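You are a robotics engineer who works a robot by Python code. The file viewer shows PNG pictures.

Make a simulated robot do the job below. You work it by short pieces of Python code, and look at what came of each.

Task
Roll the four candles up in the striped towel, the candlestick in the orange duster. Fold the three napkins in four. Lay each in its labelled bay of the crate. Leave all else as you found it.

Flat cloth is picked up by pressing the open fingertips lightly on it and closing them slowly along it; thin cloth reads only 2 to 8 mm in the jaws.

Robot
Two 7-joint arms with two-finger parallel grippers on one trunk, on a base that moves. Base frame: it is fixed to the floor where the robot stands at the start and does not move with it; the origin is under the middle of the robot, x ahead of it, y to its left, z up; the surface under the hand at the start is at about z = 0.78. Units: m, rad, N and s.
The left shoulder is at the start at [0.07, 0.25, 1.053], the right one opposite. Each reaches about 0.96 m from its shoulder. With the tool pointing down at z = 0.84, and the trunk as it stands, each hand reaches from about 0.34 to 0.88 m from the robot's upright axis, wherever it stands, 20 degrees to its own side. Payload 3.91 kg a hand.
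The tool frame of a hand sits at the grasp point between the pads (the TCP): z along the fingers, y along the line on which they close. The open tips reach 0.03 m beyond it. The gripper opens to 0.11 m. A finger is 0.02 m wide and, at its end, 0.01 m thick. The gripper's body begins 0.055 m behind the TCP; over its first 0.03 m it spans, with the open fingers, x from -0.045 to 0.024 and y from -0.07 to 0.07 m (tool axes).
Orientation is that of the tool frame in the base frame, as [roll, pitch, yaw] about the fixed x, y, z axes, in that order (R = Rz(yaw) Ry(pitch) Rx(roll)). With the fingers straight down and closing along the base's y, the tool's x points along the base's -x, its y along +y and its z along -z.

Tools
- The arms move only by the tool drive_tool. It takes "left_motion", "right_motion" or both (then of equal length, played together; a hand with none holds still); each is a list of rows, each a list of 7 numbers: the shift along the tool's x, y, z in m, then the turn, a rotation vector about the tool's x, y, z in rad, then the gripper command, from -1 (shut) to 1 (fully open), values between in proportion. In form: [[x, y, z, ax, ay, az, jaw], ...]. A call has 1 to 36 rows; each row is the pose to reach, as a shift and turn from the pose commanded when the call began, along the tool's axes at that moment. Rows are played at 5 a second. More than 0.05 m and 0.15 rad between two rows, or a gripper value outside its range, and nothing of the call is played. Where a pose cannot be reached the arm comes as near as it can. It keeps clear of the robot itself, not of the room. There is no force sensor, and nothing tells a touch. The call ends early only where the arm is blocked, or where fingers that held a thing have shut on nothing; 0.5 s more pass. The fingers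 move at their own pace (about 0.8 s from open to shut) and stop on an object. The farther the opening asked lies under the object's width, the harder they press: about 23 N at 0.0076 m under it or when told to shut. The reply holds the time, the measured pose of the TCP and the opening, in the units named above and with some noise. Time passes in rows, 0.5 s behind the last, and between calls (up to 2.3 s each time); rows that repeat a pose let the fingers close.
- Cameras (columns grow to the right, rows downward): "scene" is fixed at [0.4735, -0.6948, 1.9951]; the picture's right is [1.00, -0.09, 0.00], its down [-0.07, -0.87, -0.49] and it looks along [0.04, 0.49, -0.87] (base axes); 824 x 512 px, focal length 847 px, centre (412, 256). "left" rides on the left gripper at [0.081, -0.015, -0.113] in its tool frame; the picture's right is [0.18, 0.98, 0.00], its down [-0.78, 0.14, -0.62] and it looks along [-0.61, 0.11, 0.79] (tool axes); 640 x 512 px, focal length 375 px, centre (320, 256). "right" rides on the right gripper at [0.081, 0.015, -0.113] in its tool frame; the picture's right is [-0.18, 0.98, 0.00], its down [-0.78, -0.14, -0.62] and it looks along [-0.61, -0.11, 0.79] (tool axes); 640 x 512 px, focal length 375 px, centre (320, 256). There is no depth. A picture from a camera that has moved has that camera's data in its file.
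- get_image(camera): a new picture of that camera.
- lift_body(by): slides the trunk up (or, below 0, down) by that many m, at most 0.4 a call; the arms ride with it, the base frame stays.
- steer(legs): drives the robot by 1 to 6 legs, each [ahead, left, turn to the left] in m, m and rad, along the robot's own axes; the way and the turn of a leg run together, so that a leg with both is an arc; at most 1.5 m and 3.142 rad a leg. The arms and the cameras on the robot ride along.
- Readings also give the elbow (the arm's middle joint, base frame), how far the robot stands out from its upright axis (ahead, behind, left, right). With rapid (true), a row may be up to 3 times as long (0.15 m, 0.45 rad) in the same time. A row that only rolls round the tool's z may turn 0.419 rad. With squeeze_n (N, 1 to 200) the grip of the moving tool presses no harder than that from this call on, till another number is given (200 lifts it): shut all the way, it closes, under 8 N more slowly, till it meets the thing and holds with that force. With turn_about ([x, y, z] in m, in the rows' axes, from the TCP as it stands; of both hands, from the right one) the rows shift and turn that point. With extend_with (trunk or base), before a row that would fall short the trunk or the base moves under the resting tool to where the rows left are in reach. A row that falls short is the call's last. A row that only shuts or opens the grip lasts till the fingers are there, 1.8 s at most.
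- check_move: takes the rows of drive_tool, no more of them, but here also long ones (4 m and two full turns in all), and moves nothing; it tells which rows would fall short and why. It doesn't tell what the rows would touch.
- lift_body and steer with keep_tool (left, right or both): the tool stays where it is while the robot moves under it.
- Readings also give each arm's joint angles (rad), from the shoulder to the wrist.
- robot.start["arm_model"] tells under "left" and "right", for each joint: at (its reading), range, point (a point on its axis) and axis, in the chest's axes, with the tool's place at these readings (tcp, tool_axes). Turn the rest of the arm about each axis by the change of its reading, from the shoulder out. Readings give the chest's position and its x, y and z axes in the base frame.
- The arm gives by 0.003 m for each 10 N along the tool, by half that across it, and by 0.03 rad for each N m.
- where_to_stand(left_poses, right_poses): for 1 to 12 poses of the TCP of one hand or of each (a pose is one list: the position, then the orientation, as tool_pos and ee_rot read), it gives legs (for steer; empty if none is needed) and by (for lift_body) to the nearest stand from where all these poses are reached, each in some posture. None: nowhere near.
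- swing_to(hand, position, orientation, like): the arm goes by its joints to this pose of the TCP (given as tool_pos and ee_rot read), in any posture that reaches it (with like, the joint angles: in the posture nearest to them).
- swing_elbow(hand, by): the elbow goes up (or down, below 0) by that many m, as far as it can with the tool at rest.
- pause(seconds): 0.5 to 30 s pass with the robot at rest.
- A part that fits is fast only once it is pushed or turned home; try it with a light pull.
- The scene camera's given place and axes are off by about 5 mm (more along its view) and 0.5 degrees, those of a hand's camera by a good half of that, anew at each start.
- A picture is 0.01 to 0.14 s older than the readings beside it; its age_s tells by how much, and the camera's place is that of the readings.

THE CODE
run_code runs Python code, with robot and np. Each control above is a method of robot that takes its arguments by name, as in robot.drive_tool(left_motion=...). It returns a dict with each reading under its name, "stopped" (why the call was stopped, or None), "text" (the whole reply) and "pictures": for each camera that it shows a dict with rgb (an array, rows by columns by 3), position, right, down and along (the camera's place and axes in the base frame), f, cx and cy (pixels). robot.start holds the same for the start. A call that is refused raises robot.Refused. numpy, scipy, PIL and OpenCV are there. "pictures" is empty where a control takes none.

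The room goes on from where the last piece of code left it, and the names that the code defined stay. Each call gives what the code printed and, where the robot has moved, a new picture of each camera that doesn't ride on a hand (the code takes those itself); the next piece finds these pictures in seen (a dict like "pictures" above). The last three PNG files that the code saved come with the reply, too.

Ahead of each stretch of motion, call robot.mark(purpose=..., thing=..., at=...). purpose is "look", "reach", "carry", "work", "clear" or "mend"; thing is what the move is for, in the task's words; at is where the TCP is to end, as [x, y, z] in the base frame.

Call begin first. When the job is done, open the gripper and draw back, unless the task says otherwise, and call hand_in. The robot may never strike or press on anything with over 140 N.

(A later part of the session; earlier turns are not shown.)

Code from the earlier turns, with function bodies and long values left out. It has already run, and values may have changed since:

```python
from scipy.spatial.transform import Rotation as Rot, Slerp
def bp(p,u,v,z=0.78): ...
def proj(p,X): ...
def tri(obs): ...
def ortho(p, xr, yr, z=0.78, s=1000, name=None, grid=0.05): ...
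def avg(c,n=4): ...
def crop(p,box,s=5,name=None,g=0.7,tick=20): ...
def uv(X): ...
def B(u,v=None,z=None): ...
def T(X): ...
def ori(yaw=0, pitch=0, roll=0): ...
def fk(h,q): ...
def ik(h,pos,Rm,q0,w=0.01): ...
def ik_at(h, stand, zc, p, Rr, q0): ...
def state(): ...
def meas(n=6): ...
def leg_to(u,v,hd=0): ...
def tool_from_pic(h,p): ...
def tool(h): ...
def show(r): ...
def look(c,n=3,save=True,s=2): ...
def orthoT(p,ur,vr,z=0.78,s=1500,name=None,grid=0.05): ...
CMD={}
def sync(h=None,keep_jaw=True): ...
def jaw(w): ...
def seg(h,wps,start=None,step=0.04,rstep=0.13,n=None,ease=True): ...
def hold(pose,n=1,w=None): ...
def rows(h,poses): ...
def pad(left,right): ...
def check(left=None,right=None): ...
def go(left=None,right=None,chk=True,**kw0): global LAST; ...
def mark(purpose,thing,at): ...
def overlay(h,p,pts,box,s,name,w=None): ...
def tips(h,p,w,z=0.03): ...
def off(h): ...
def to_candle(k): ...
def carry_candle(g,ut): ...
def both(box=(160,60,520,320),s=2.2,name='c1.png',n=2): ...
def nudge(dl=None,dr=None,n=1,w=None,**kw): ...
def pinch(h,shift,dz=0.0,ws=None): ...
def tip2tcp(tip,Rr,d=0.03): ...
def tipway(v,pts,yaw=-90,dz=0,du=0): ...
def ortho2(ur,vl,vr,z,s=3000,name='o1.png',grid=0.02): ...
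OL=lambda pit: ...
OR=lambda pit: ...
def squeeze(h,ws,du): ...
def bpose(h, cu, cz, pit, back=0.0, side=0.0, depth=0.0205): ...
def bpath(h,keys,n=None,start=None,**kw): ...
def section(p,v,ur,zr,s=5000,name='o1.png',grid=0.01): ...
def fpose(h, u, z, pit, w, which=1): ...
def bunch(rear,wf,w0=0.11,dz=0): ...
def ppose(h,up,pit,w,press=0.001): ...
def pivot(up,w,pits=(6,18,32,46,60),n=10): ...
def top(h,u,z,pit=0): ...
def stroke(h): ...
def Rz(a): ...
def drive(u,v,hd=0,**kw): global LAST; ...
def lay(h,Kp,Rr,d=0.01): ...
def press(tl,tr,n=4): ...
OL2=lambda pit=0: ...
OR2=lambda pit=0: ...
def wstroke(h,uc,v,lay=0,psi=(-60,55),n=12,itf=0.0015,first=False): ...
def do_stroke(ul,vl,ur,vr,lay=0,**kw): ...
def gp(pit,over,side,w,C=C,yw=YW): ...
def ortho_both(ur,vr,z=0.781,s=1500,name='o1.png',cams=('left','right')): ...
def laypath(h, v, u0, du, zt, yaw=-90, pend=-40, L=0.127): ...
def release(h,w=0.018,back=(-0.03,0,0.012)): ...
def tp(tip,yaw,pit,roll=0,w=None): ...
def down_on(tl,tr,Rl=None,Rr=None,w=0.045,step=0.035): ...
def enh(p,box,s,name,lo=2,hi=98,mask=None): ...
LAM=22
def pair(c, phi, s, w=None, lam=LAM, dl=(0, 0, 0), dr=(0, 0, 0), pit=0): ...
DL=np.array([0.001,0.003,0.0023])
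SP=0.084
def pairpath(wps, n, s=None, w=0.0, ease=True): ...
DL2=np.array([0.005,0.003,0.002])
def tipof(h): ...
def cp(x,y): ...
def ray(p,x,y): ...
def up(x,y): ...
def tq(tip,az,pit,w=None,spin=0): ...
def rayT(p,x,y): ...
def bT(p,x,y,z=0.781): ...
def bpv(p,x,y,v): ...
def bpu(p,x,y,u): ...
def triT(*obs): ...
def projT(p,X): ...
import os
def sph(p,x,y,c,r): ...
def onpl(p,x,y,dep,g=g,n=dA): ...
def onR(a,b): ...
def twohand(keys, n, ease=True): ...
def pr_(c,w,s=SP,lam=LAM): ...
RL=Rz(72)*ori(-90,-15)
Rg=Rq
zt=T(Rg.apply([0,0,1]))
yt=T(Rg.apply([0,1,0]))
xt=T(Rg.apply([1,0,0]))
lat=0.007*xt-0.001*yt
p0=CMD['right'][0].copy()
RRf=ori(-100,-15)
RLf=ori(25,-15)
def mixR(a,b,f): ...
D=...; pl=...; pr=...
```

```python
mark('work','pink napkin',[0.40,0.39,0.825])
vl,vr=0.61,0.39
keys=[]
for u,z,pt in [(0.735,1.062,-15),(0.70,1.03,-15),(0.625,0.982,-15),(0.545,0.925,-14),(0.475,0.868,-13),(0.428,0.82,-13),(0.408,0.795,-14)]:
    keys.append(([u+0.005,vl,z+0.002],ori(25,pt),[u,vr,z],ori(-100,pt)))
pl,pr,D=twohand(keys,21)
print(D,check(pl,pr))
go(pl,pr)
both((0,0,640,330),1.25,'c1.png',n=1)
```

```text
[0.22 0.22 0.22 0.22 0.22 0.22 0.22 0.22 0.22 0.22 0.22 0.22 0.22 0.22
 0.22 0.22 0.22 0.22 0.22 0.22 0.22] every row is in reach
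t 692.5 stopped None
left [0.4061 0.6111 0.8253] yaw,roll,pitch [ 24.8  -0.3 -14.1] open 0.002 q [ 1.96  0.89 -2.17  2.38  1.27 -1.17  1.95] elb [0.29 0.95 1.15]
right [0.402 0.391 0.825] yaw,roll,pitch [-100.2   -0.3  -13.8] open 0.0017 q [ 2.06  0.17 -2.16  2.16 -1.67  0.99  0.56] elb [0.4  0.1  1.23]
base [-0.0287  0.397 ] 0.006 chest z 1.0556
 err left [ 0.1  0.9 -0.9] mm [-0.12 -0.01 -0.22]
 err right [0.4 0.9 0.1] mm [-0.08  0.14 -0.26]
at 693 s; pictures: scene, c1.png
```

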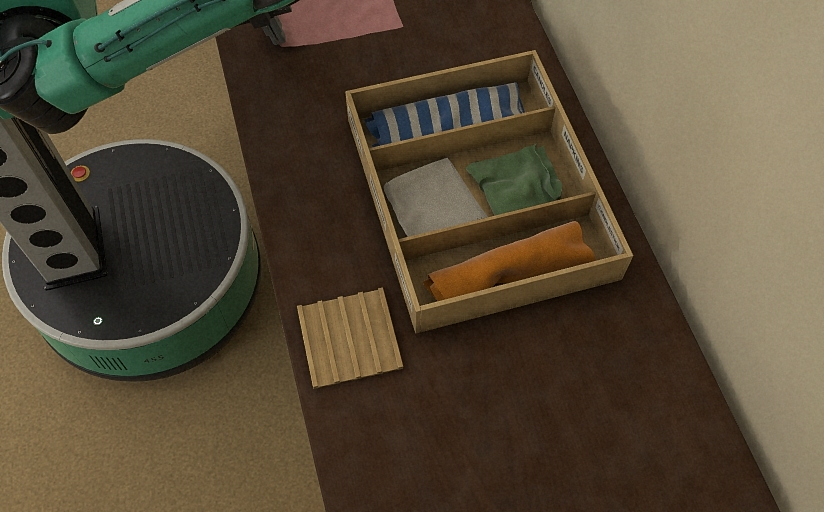

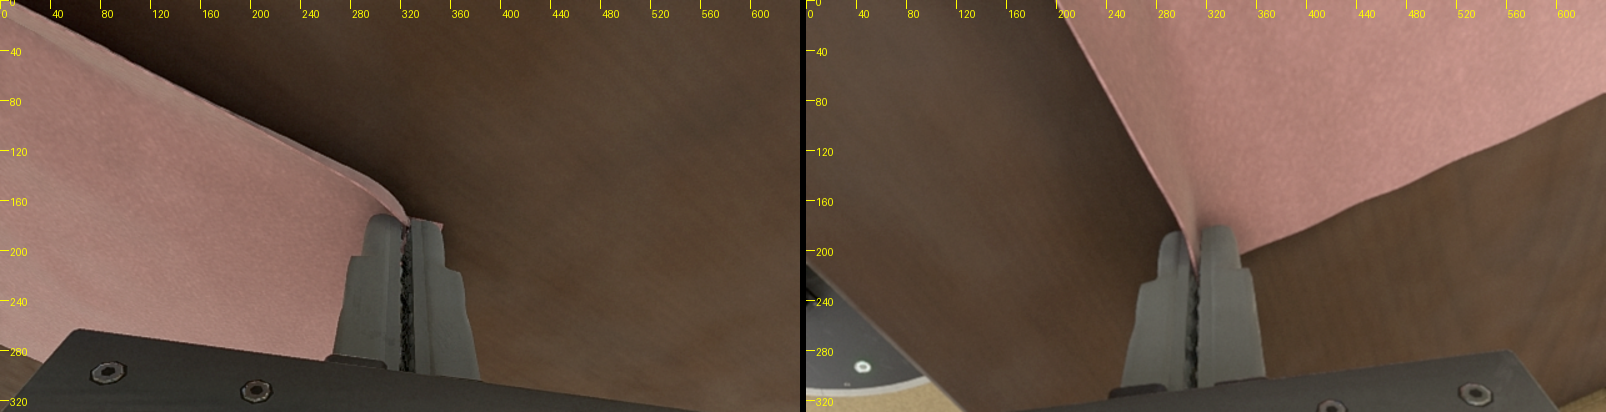

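```python
mark('reach','pink napkin',[0.52,0.40,0.81])
pl=[list(tp([0.41,0.611,0.797],25,-13,0,0.012)),list(tp([0.404,0.612,0.797],25,-12,0,0.022)),list(tp([0.394,0.614,0.801],25,-9,0,0.022)),list(tp([0.386,0.615,0.815],24,-5,0,0.022))]
pr=release('right',0.022,(-0.02,0,0.012))
pl+=seg('left',[([0.40,0.615,0.90],ori(-5,0),0.035),([0.52,0.60,0.95],ori(-90,0),0.045)],start=pl[-1],rstep=0.145)
pr+=seg('right',[([0.39,0.39,0.90],ori(-97,-5),0.035),([0.52,0.385,0.95],ori(-90,0),0.045)],start=pr[-1],n=len(pl)-4)
print(len(pl),check(pl,pr))
go(pl,pr)
both((60,0,600,320),1.45,'c1.png')
ortho_both((0.34,0.70),(0.30,0.70),0.783,1900);os.remove('_t.png')
```

```text
19 every row is in reach
t 696.9 stopped None
left [0.5203 0.6006 0.9488] yaw,roll,pitch [-90.   -0.2  -0.1] open 0.0447 q [ 1.99  0.76 -1.87  1.88  1.85 -1.47 -0.52] elb [0.32 0.91 1.17]
right [0.5209 0.3861 0.9502] yaw,roll,pitch [-89.9  -0.2  -0. ] open 0.0447 q [ 2.05  0.3  -1.95  1.7  -1.13  1.31 -0.31] elb [0.39 0.05 1.23]
base [-0.0287  0.397 ] 0.006 chest z 1.0548
 err left [ 0.4 -0.  -1.4] mm [-0.16 -0.11 -0.02]
 err right [ 0.2  0.8 -0.3] mm [-0.14  0.02  0.15]
at 697 s; pictures: scene, c1.png, o1.png
```

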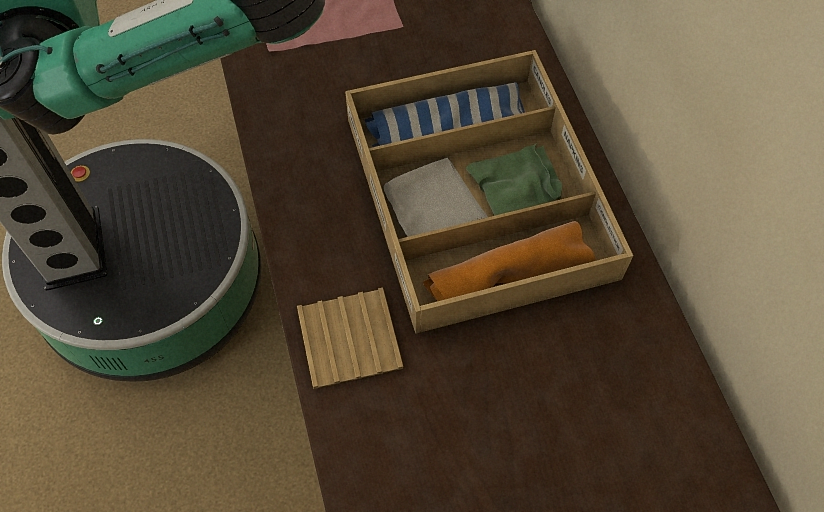

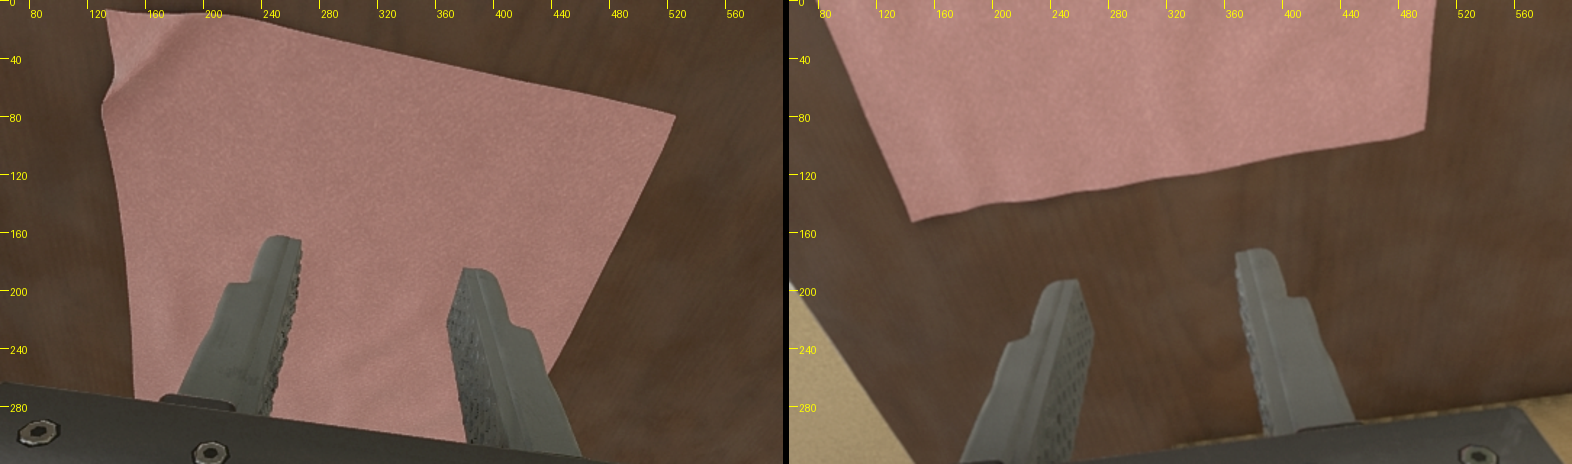

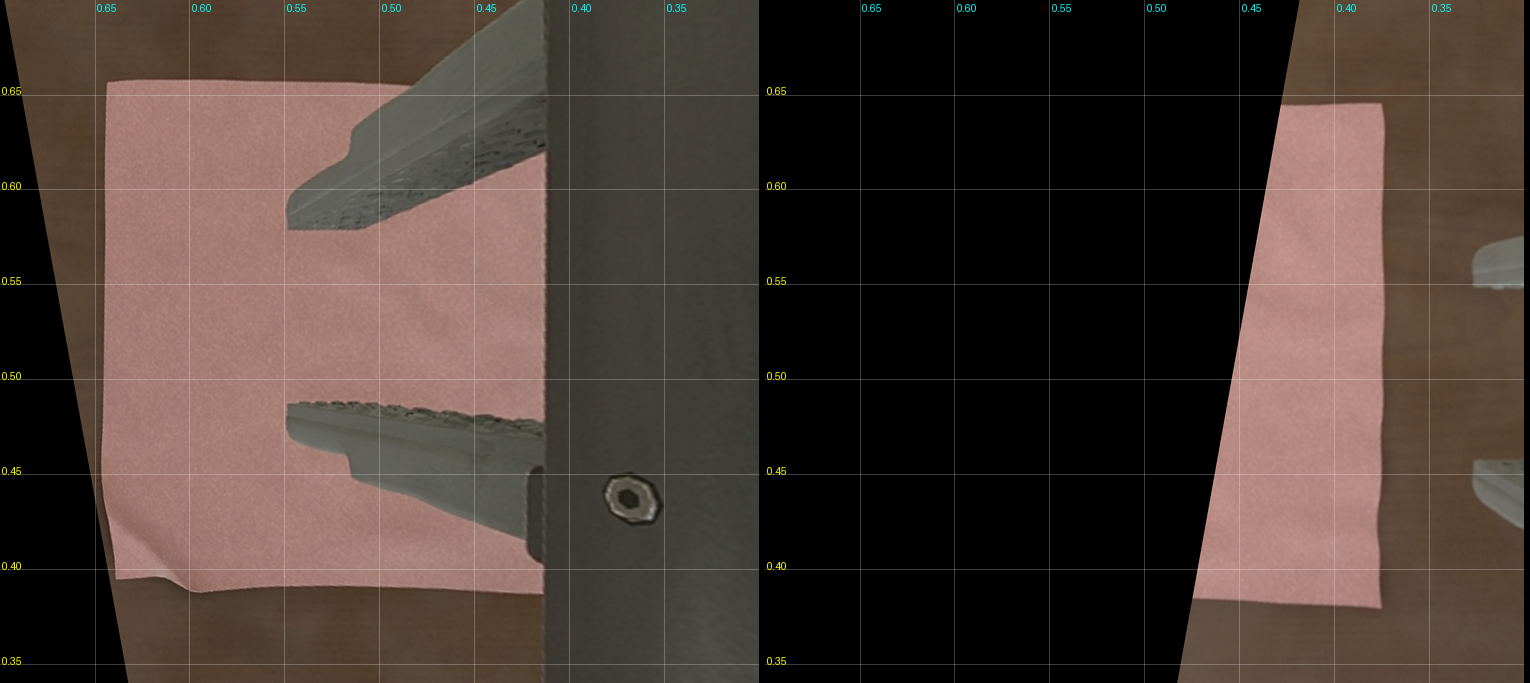

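```python
mark('work','pink napkin',[0.5135,0.412,0.81])
e=down_on([0.5237,0.607,0.8115],[0.5135,0.412,0.810],ori(-91.5),ori(-91.5),w=0.045)
print(e)
go(pinch('left',[0,0,0],dz=e[0]-0.0019),pinch('right',[0,0,0],dz=e[1]-0.0019))
both((140,0,500,300),2.2,'c1.png',n=1)
```

```text
t 698.8 stopped None
left [0.5239 0.6074 0.8142] yaw,roll,pitch [-91.6  -0.2  -0.1] open 0.0447 q [ 1.79  0.75 -1.99  1.88  1.64 -1.26 -0.52] elb [0.33 0.91 1.12]
right [0.5145 0.4126 0.8119] yaw,roll,pitch [-91.3   0.1   0.1] open 0.0449 q [ 1.87  0.19 -2.08  1.69 -1.3   1.11 -0.19] elb [0.42 0.09 1.16]
base [-0.0288  0.397 ] 0.006 chest z 1.0564
 err left [ 0.1 -0.2  2.2] mm [-0.1  -0.1  -0.14]
 err right [0.4 0.1 1.4] mm [0.15 0.17 0.23]
[np.float64(0.0021637176811202252), np.float64(0.0014336977557177777)]
t 706.2 stopped None
left [0.5238 0.607  0.8142] yaw,roll,pitch [-91.8  -0.   -0.1] open 0.0038 q [ 1.79  0.75 -1.99  1.88  1.64 -1.26 -0.52] elb [0.34 0.91 1.12]
right [0.515  0.413  0.8119] yaw,roll,pitch [-91.5  -0.2  -0.1] open 0.0017 q [ 1.87  0.19 -2.08  1.68 -1.3   1.11 -0.18] elb [0.42 0.09 1.16]
base [-0.0287  0.397 ] 0.006 chest z 1.0562
 err left [ 0.2 -0.7  2. ] mm [ 0.07 -0.1  -0.3 ]
 err right [1.1 0.6 1.9] mm [-0.16 -0.02  0.08]
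at 706 s; pictures: scene, c1.png
```

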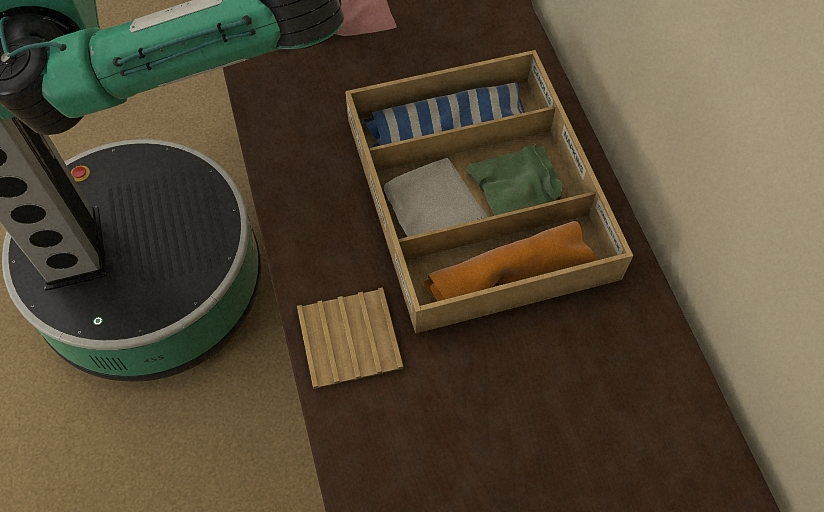

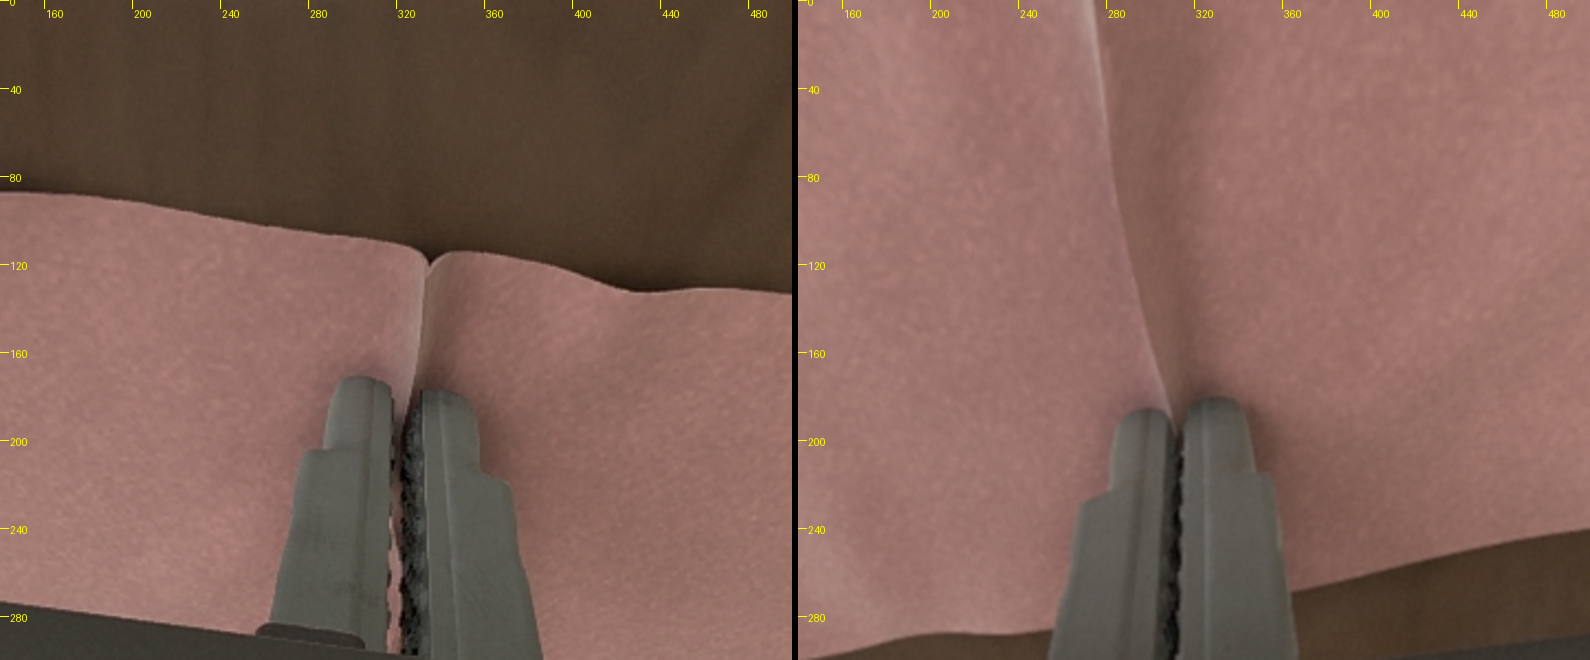

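```python
mark('work','pink napkin',[0.65,0.412,0.82])
vl,vr=0.607,0.412
keys=[([0.52,vl,0.86],ori(-91,2),[0.512,vr,0.858],ori(-91,2)),
      ([0.50,vl,0.925],ori(-90,8),[0.494,vr,0.923],ori(-90,8)),
      ([0.45,vl,0.945],ori(-90,13),[0.445,vr,0.943],ori(-90,13))]
pl,pr,D=twohand(keys,10)
print(D,check(pl,pr))
go(pl,pr)
both((160,0,480,260),2.4,'c1.png',n=1)
```

```text
[0.195 0.195 0.195 0.195 0.195 0.195 0.195 0.195 0.195 0.195] every row is in reach
t 708.8 stopped None
left [0.4568 0.6074 0.9731] yaw,roll,pitch [-90.1   0.   12.9] open 0.002 q [ 2.03  0.8  -1.87  1.94  2.08 -1.61 -0.5 ] elb [0.3  0.92 1.18]
right [0.4526 0.4127 0.9727] yaw,roll,pitch [-90.1  -0.2  12.9] open 0.0017 q [ 2.04  0.27 -1.86  1.72 -0.92  1.42 -0.26] elb [0.39 0.06 1.23]
base [-0.0287  0.397 ] 0.006 chest z 1.0556
 err left [-0.1 -0.2 -1.4] mm [ 0.07 -0.05 -0.09]
 err right [ 0.2  0.5 -0.1] mm [-0.1  -0.1   0.02]
at 711 s; pictures: scene, c1.png
```

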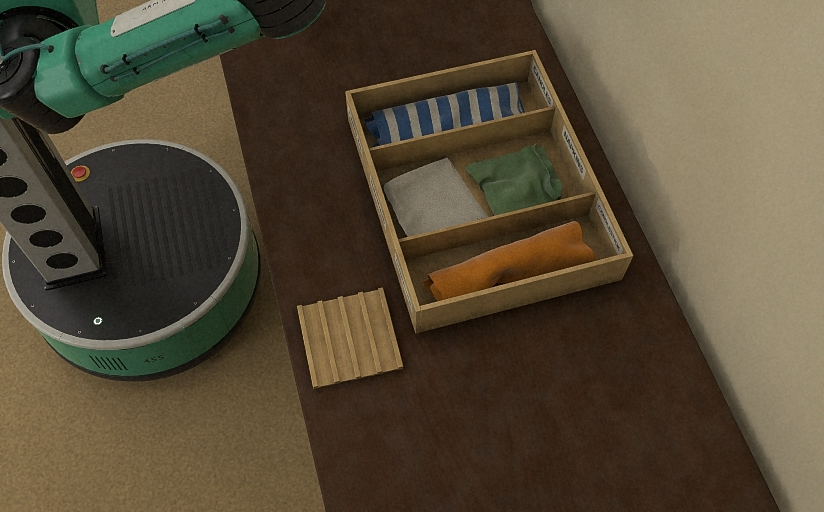

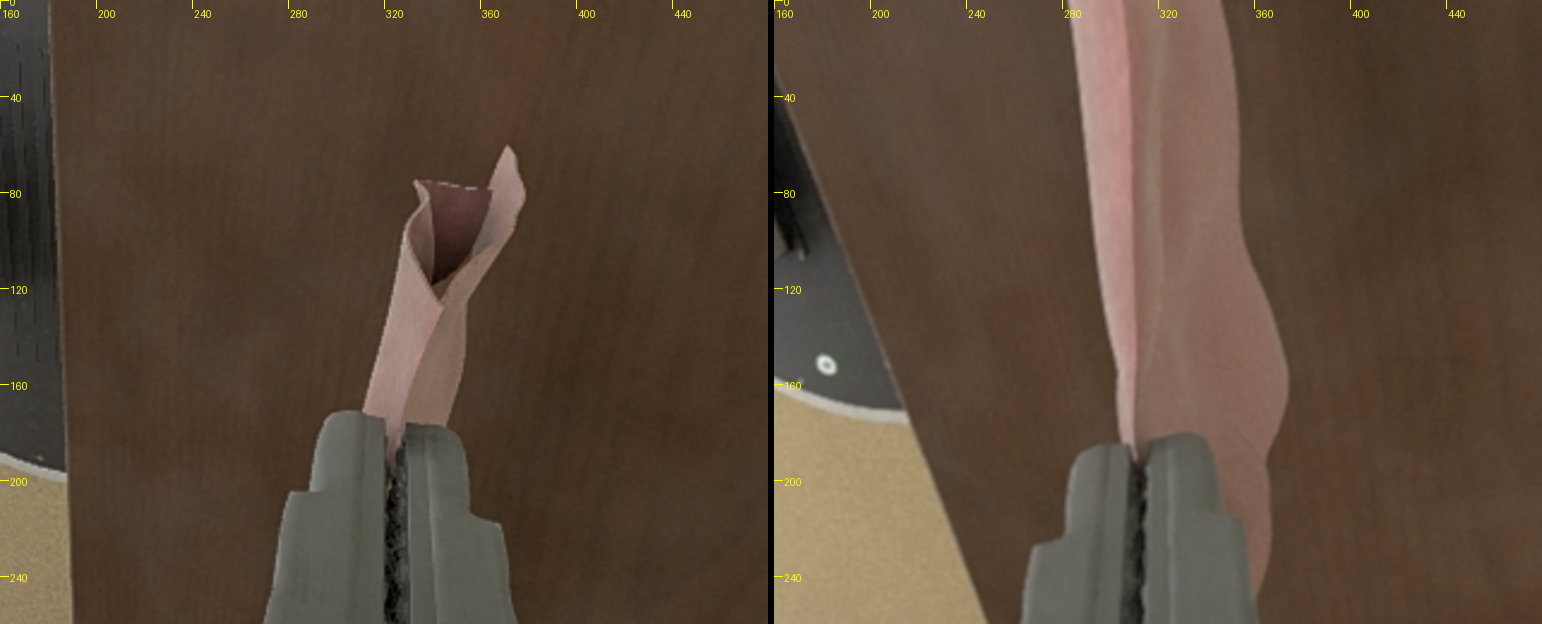

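```python
mark('work','pink napkin',[0.46,0.412,0.82])
keys=[([0.56,vl,0.948],ori(-90,0),[0.555,vr,0.946],ori(-90,0)),([0.665,vl,0.935],ori(-90,-13),[0.66,vr,0.933],ori(-90,-13))]
pl,pr,D=twohand(keys,10)
go(pl,pr)
keys=[([u+0.005,vl,z+0.0022],ori(-90,pt),[u,vr,z],ori(-90,pt)) for u,z,pt in [(0.648,0.907,-16),(0.607,0.893,-19),(0.56,0.867,-23),(0.515,0.826,-27),(0.487,0.80,-30),(0.473,0.7925,-30)]]
pl,pr,D=twohand(keys,13)
print(check(pl,pr))
go(pl,pr)
both((200,0,600,300),2,'c1.png',n=2)
```

```text
t 713.2 stopped None
left [0.6585 0.608  0.9633] yaw,roll,pitch [-90.3  -0.1 -13.1] open 0.002 q [ 1.94  0.64 -1.87  1.54  1.69 -1.35 -0.71] elb [0.35 0.87 1.17]
right [0.6547 0.4126 0.9626] yaw,roll,pitch [-90.   -0.3 -13. ] open 0.0017 q [ 2.    0.15 -1.98  1.32 -1.28  1.27 -0.48] elb [0.41 0.11 1.21]
base [-0.0287  0.397 ] 0.006 chest z 1.0558
 err left [ 0.4  0.3 -1.4] mm [ 0.08 -0.05 -0.29]
 err right [ 1.2  0.2 -0.5] mm [-0.24  0.14 -0.13]
every row is in reach
t 717.8 stopped None
left [0.4636 0.6073 0.8197] yaw,roll,pitch [-90.   -0.1 -29.7] open 0.002 q [ 1.81  0.89 -2.08  2.34  0.9  -1.21  0.04] elb [0.3  0.95 1.11]
right [0.4594 0.413  0.8189] yaw,roll,pitch [-90.   -0.2 -30.1] open 0.0017 q [ 2.02  0.09 -2.19  2.09 -1.99  1.09  0.57] elb [0.41 0.13 1.22]
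base [-0.0287  0.397 ] 0.006 chest z 1.0559
 err left [ 0.4 -0.6 -0.8] mm [ 0.05  0.29 -0.03]
 err right [ 0.8  0.6 -0.3] mm [-0.02 -0.03 -0.07]
at 718 s; pictures: scene, c1.png
```

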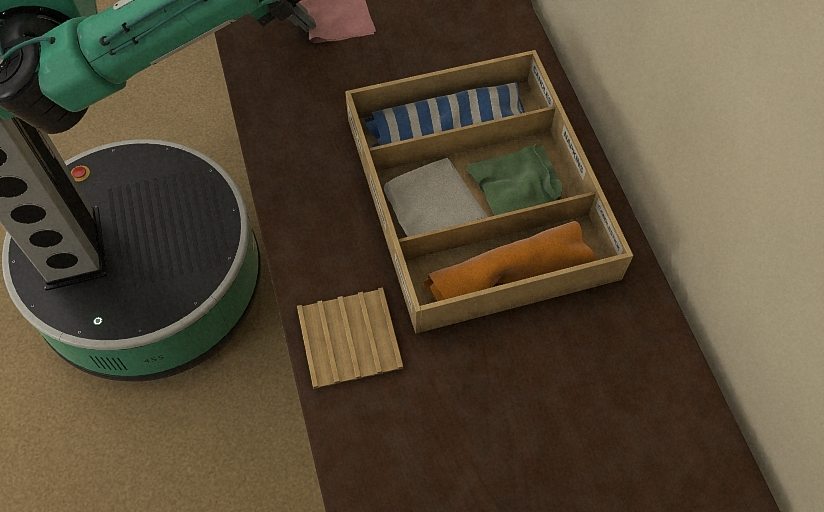

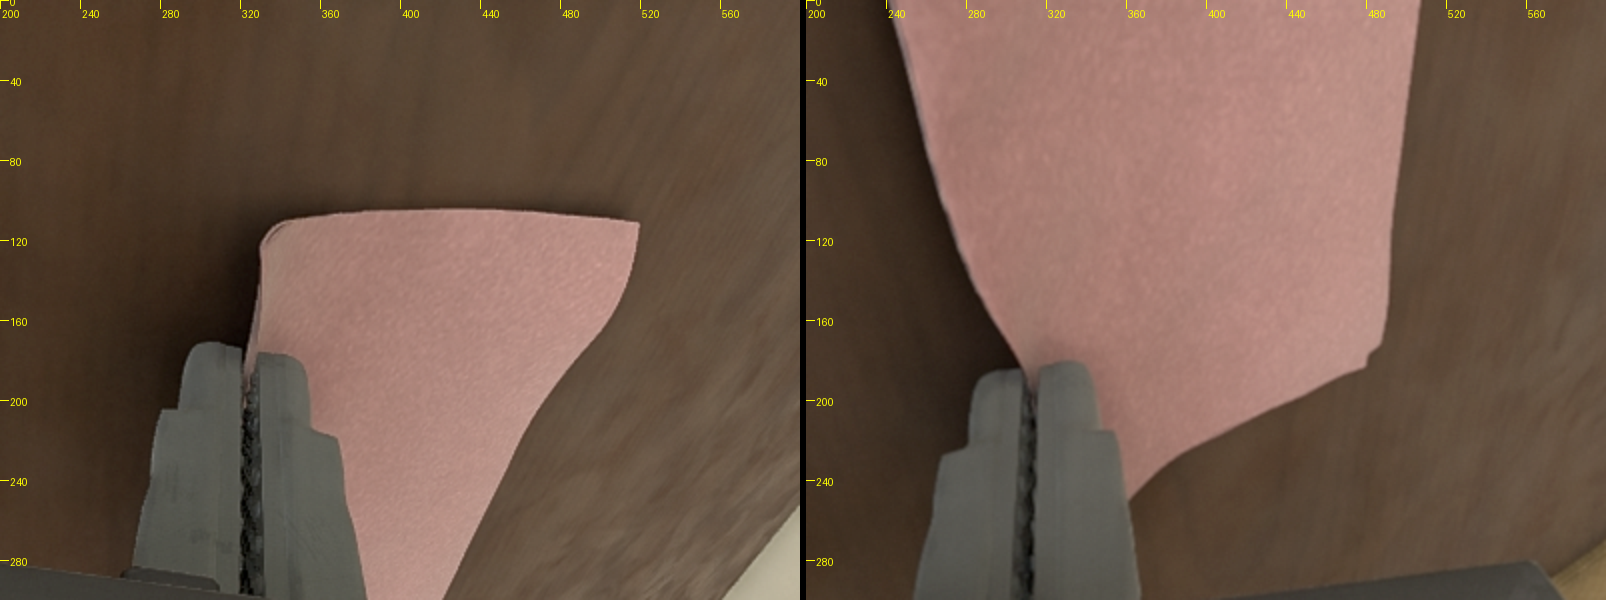

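```python
mark('clear','pink napkin',[0.55,0.36,0.93])
pl=release('left',0.018,(-0.02,0,0.012));pr=release('right',0.018,(-0.022,0,0.012))
pl+=seg('left',[([0.445,0.615,0.87],ori(-88,-15),0.03),([0.51,0.64,0.91],ori(-75,-3),0.03)],start=pl[-1],n=6)
pr+=seg('right',[([0.445,0.405,0.875],ori(-85,-15),0.03),([0.54,0.365,0.925],ori(-68,2),0.03)],start=pr[-1],n=6)
print(check(pl,pr))
go(pl,pr)
both((100,0,560,300),1.7,'c1.png')
ortho_both((0.42,0.66),(0.33,0.70),0.786,2100);os.remove('_t.png')
```

```text
every row is in reach
t 720.5 stopped None
left [0.5099 0.6409 0.9098] yaw,roll,pitch [-75.3  -0.2  -3.2] open 0.0302 q [ 1.99  0.87 -1.96  1.97  1.74 -1.38 -0.28] elb [0.29 0.94 1.16]
right [0.5409 0.366  0.9254] yaw,roll,pitch [-68.2   0.2   1.9] open 0.031 q [ 1.99  0.33 -1.96  1.66 -1.15  1.32 -0.76] elb [0.4  0.04 1.2 ]
base [-0.0288  0.397 ] 0.006 chest z 1.0549
 err left [-0.2  0.3 -0.6] mm [-0.07 -0.14 -0.28]
 err right [0.7 0.4 0.1] mm [ 0.27 -0.03 -0.1 ]
at 721 s; pictures: scene, c1.png, o1.png
```

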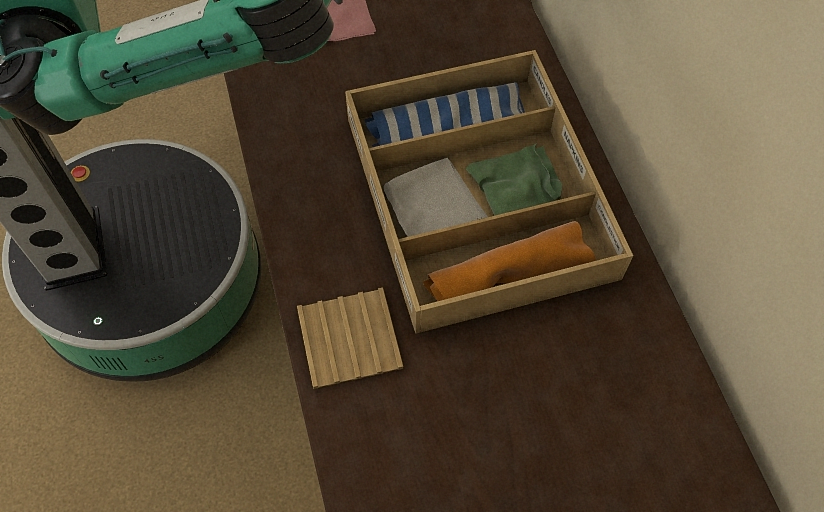

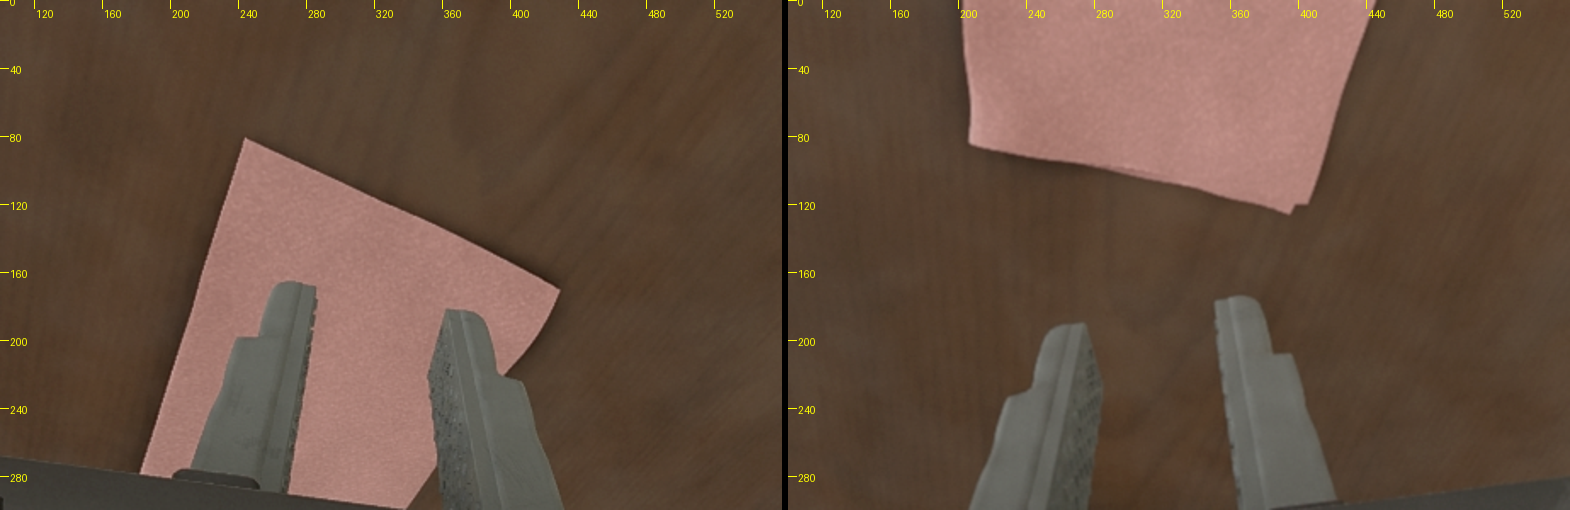

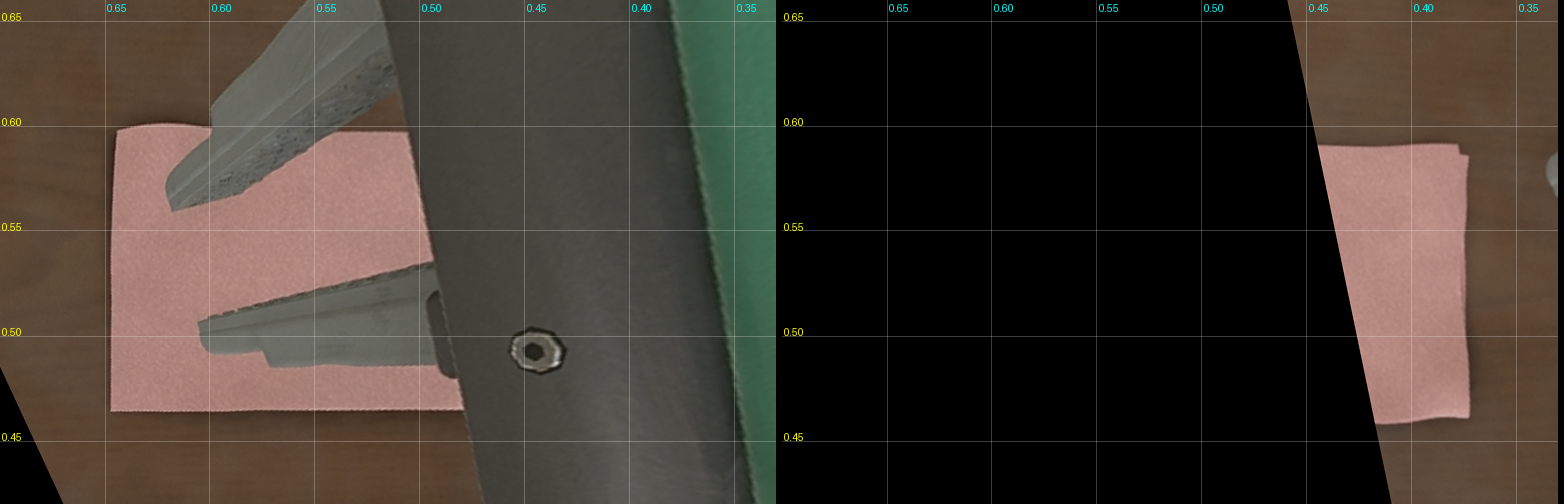

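```python
import os
look('scene');both((0,0,640,400),1.4)
ortho_both((0.40,0.68),(0.30,0.72),0.782,1500,'o1.png',cams=('left','right','scene'));os.remove('_t.png')
print(tipof('left'),tipof('right'),DL,DL2,SP,LAM)
```

```text
[0.5115 0.6402 0.8794] [0.5397 0.3655 0.8951] [0.001  0.003  0.0023] [0.005 0.003 0.002] 0.084 22
at 721 s; pictures: scene.png, c1.png, o1.png
```

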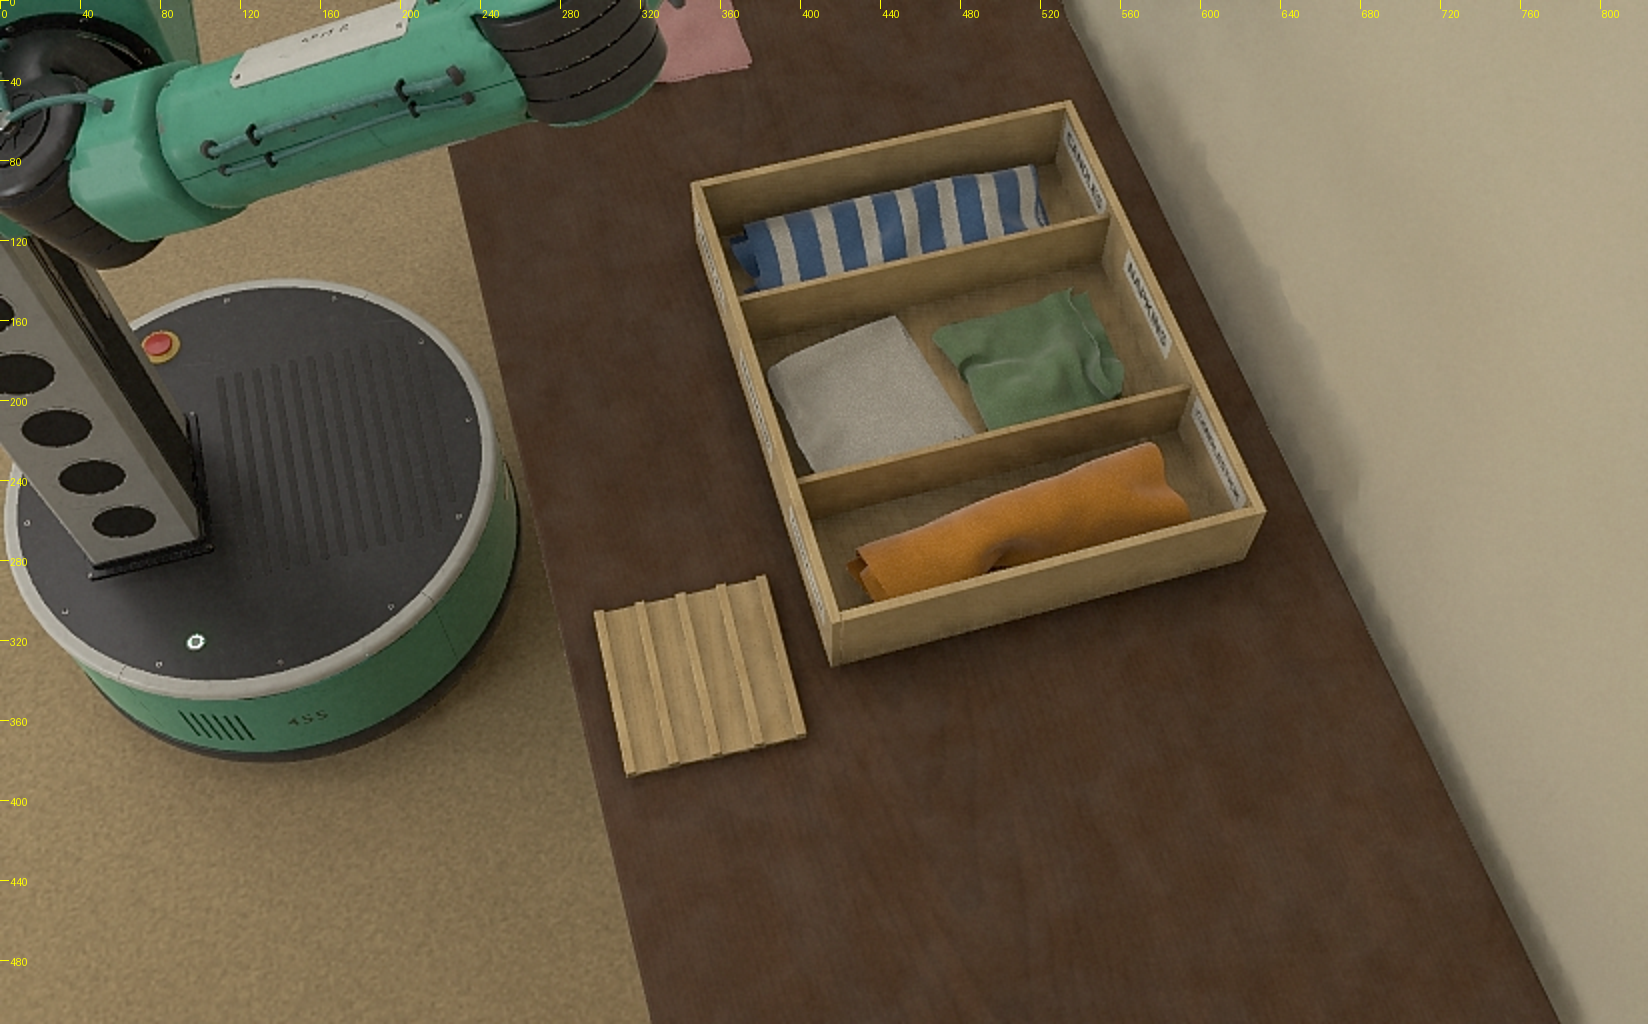

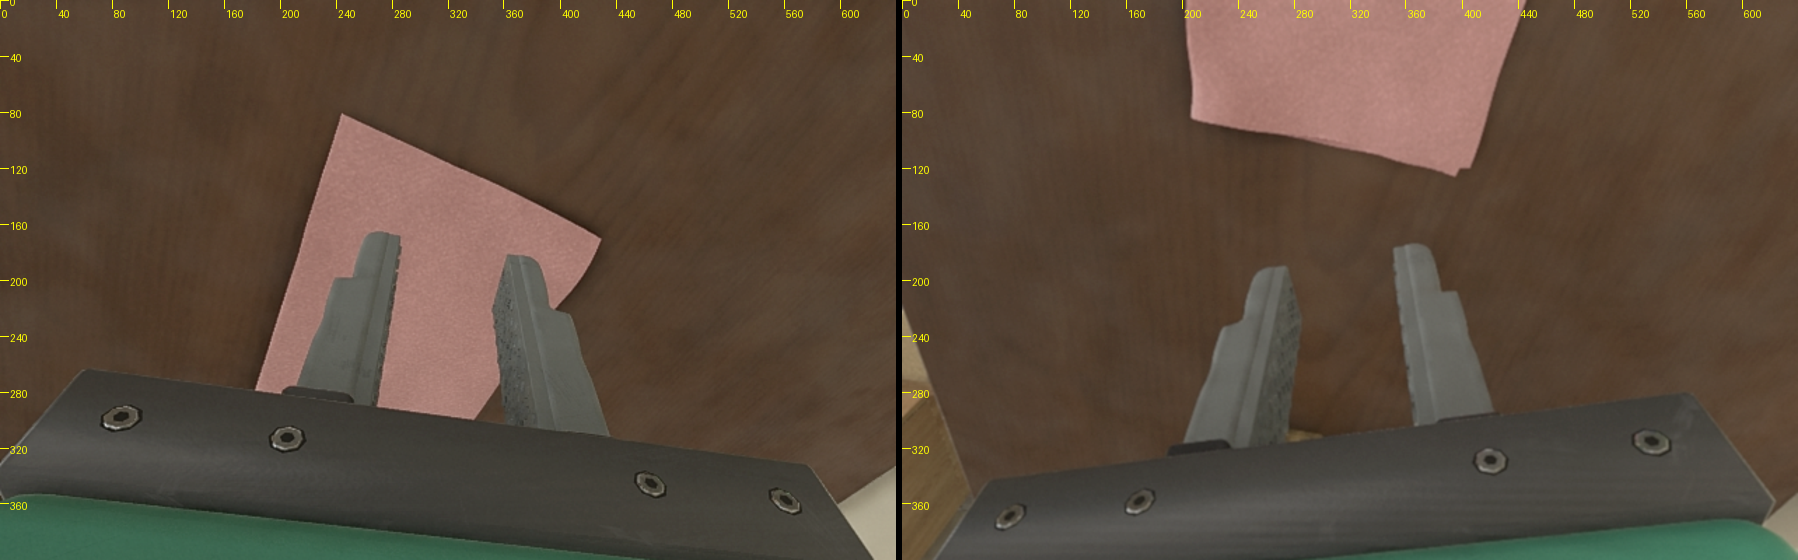

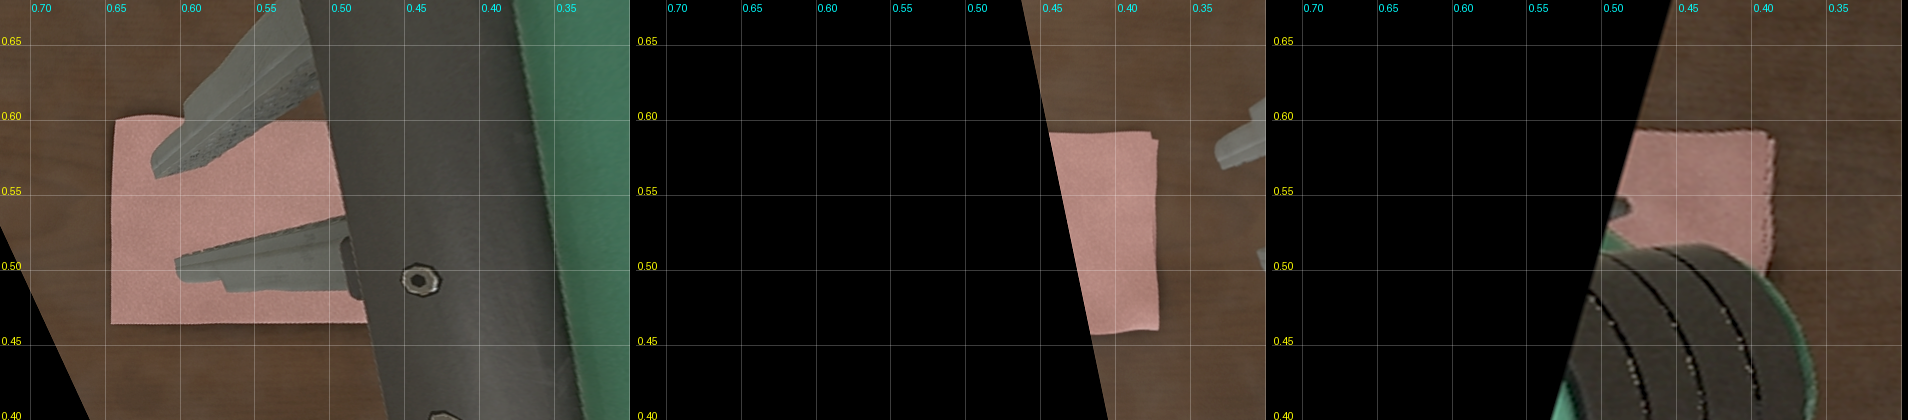

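```python
Rl_=ori(0,-22,1.2);Rr_=ori(0,22,1.2)
tl=np.array([0.4835,0.385,0.805])+DL;tr=np.array([0.5675,0.385,0.805])
CMD['left'][2]=0.028;CMD['right'][2]=0.028
pl,pr,D=twohand([(np.array([0.485,0.53,0.865]),ori(-25,-16,0),np.array([0.565,0.375,0.86]),ori(-15,17,1)),
 (np.array([0.482,0.42,0.835]),ori(-3,-22,1.2),np.array([0.569,0.383,0.825]),Rr_),
 (tl,Rl_,tr,Rr_)],14)
print(D);print(check(pl,pr))
```

```text
[0.275 0.268 0.258 0.246 0.231 0.215 0.198 0.181 0.161 0.136 0.113 0.096
 0.086 0.083]
every row is in reach
at 721 s; pictures: scene
```

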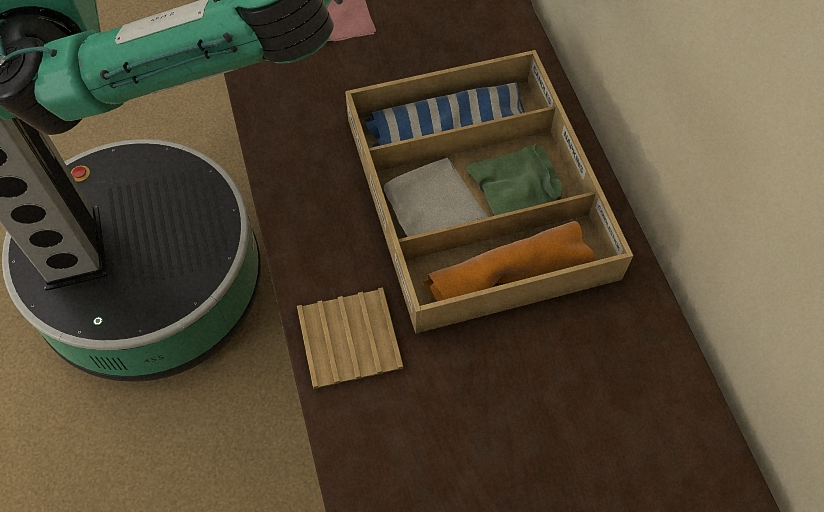

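```python
mark('reach','pink napkin',[0.5255,0.385,0.81])
go(pl,pr)
both((160,60,520,320),2.4)
ortho_both((0.43,0.63),(0.33,0.48),0.782,3000,'o1.png');os.remove('_t.png')
print(tipof('left'),tipof('right'))
```

```text
t 723.8 stopped None
left [0.4739 0.3873 0.8345] yaw,roll,pitch [  0.1   1.1 -22.2] open 0.027 q [ 1.83  0.25 -1.94  2.01  1.27 -1.28  1.83] elb [0.42 0.73 1.15]
right [0.58   0.3844 0.8331] yaw,roll,pitch [-0.3  1.3 22. ] open 0.0278 q [ 1.65  0.22 -1.82  1.24 -1.09  1.57 -2.15] elb [0.44 0.08 1.08]
base [-0.0287  0.397 ] 0.006 chest z 1.0551
 err left [ 0.2 -0.1 -0.5] mm [ 0.01 -0.24 -0.03]
 err right [ 1.2 -0.2 -0.2] mm [ 0.17  0.01 -0.26]
[0.4849 0.3879 0.8068] [0.5687 0.3849 0.8048]
at 724 s; pictures: scene, c1.png, o1.png
```

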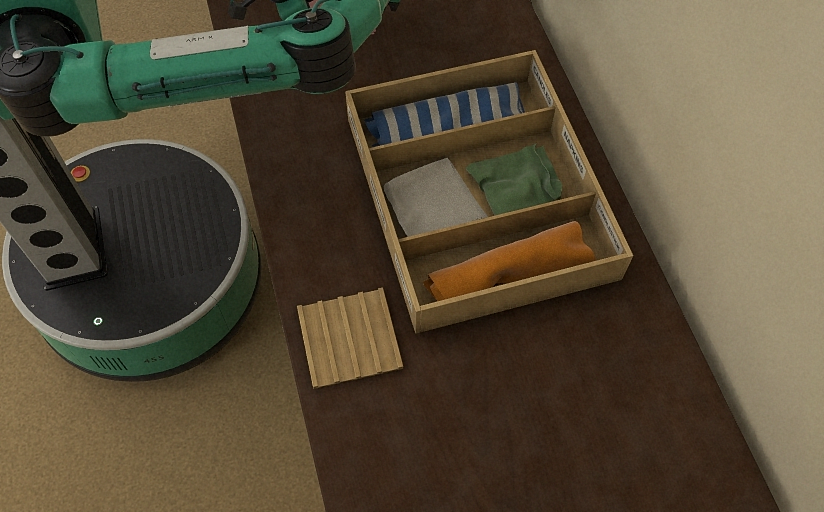

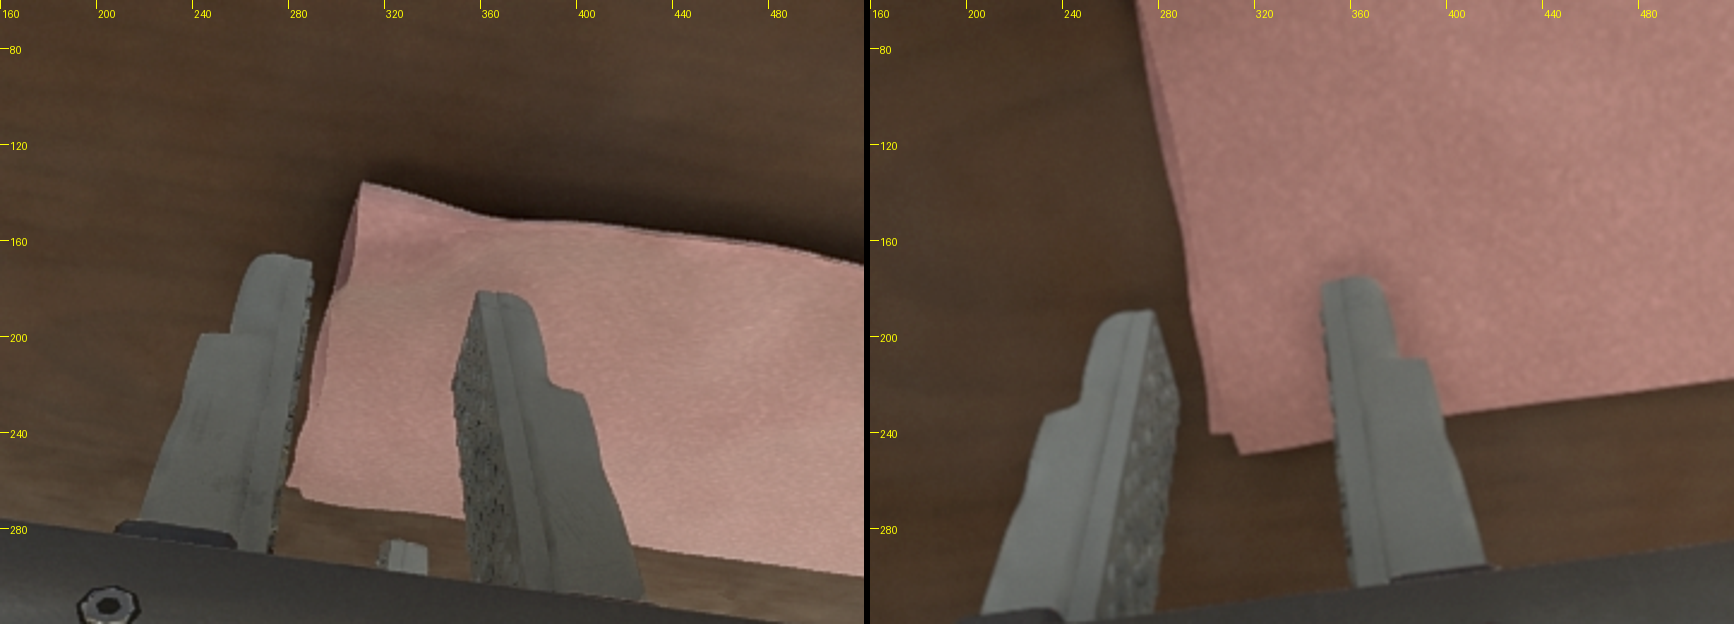

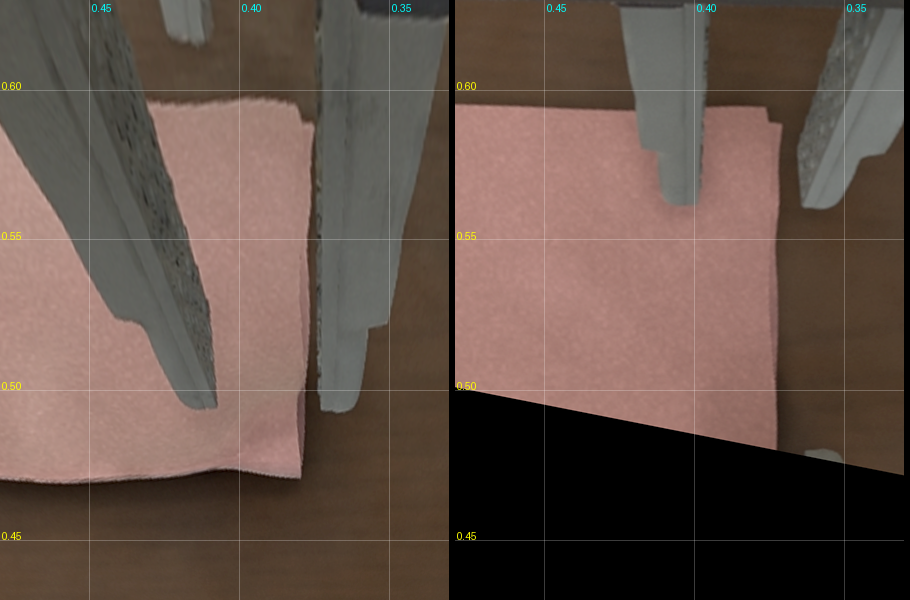

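```python
tl=np.array([0.485,0.389,0.7853]);tr=np.array([0.5665,0.384,0.783])
pl,pr,D=twohand([(tl,Rl_,tr,Rr_)],3)
pl+=hold(pl[-1]);pr+=hold(pr[-1])
go(pl,pr)
both((160,60,520,320),2.4)
print(tipof('left'),tipof('right'),off('left'),off('right'))
```

```text
t 724.8 stopped None
left [0.4736 0.3878 0.815 ] yaw,roll,pitch [ -0.1   1.1 -22.4] open 0.0273 q [ 1.79  0.24 -1.97  2.    1.22 -1.27  1.84] elb [0.42 0.73 1.13]
right [0.5797 0.3833 0.8142] yaw,roll,pitch [-0.2  1.5 22. ] open 0.0278 q [ 1.62  0.21 -1.83  1.23 -1.11  1.54 -2.17] elb [0.44 0.08 1.07]
base [-0.0287  0.397 ] 0.006 chest z 1.0554
 err left [-0.2 -0.7  1.8] mm [ 0.05 -0.45 -0.15]
 err right [ 1.7 -0.3  2.7] mm [ 0.34 -0.06 -0.27]
[0.485  0.3883 0.7872] [0.5683 0.3839 0.7857] [-0.0002 -0.0007  0.0018] [ 0.0017 -0.0003  0.0027]
at 725 s; pictures: scene, c1.png
```

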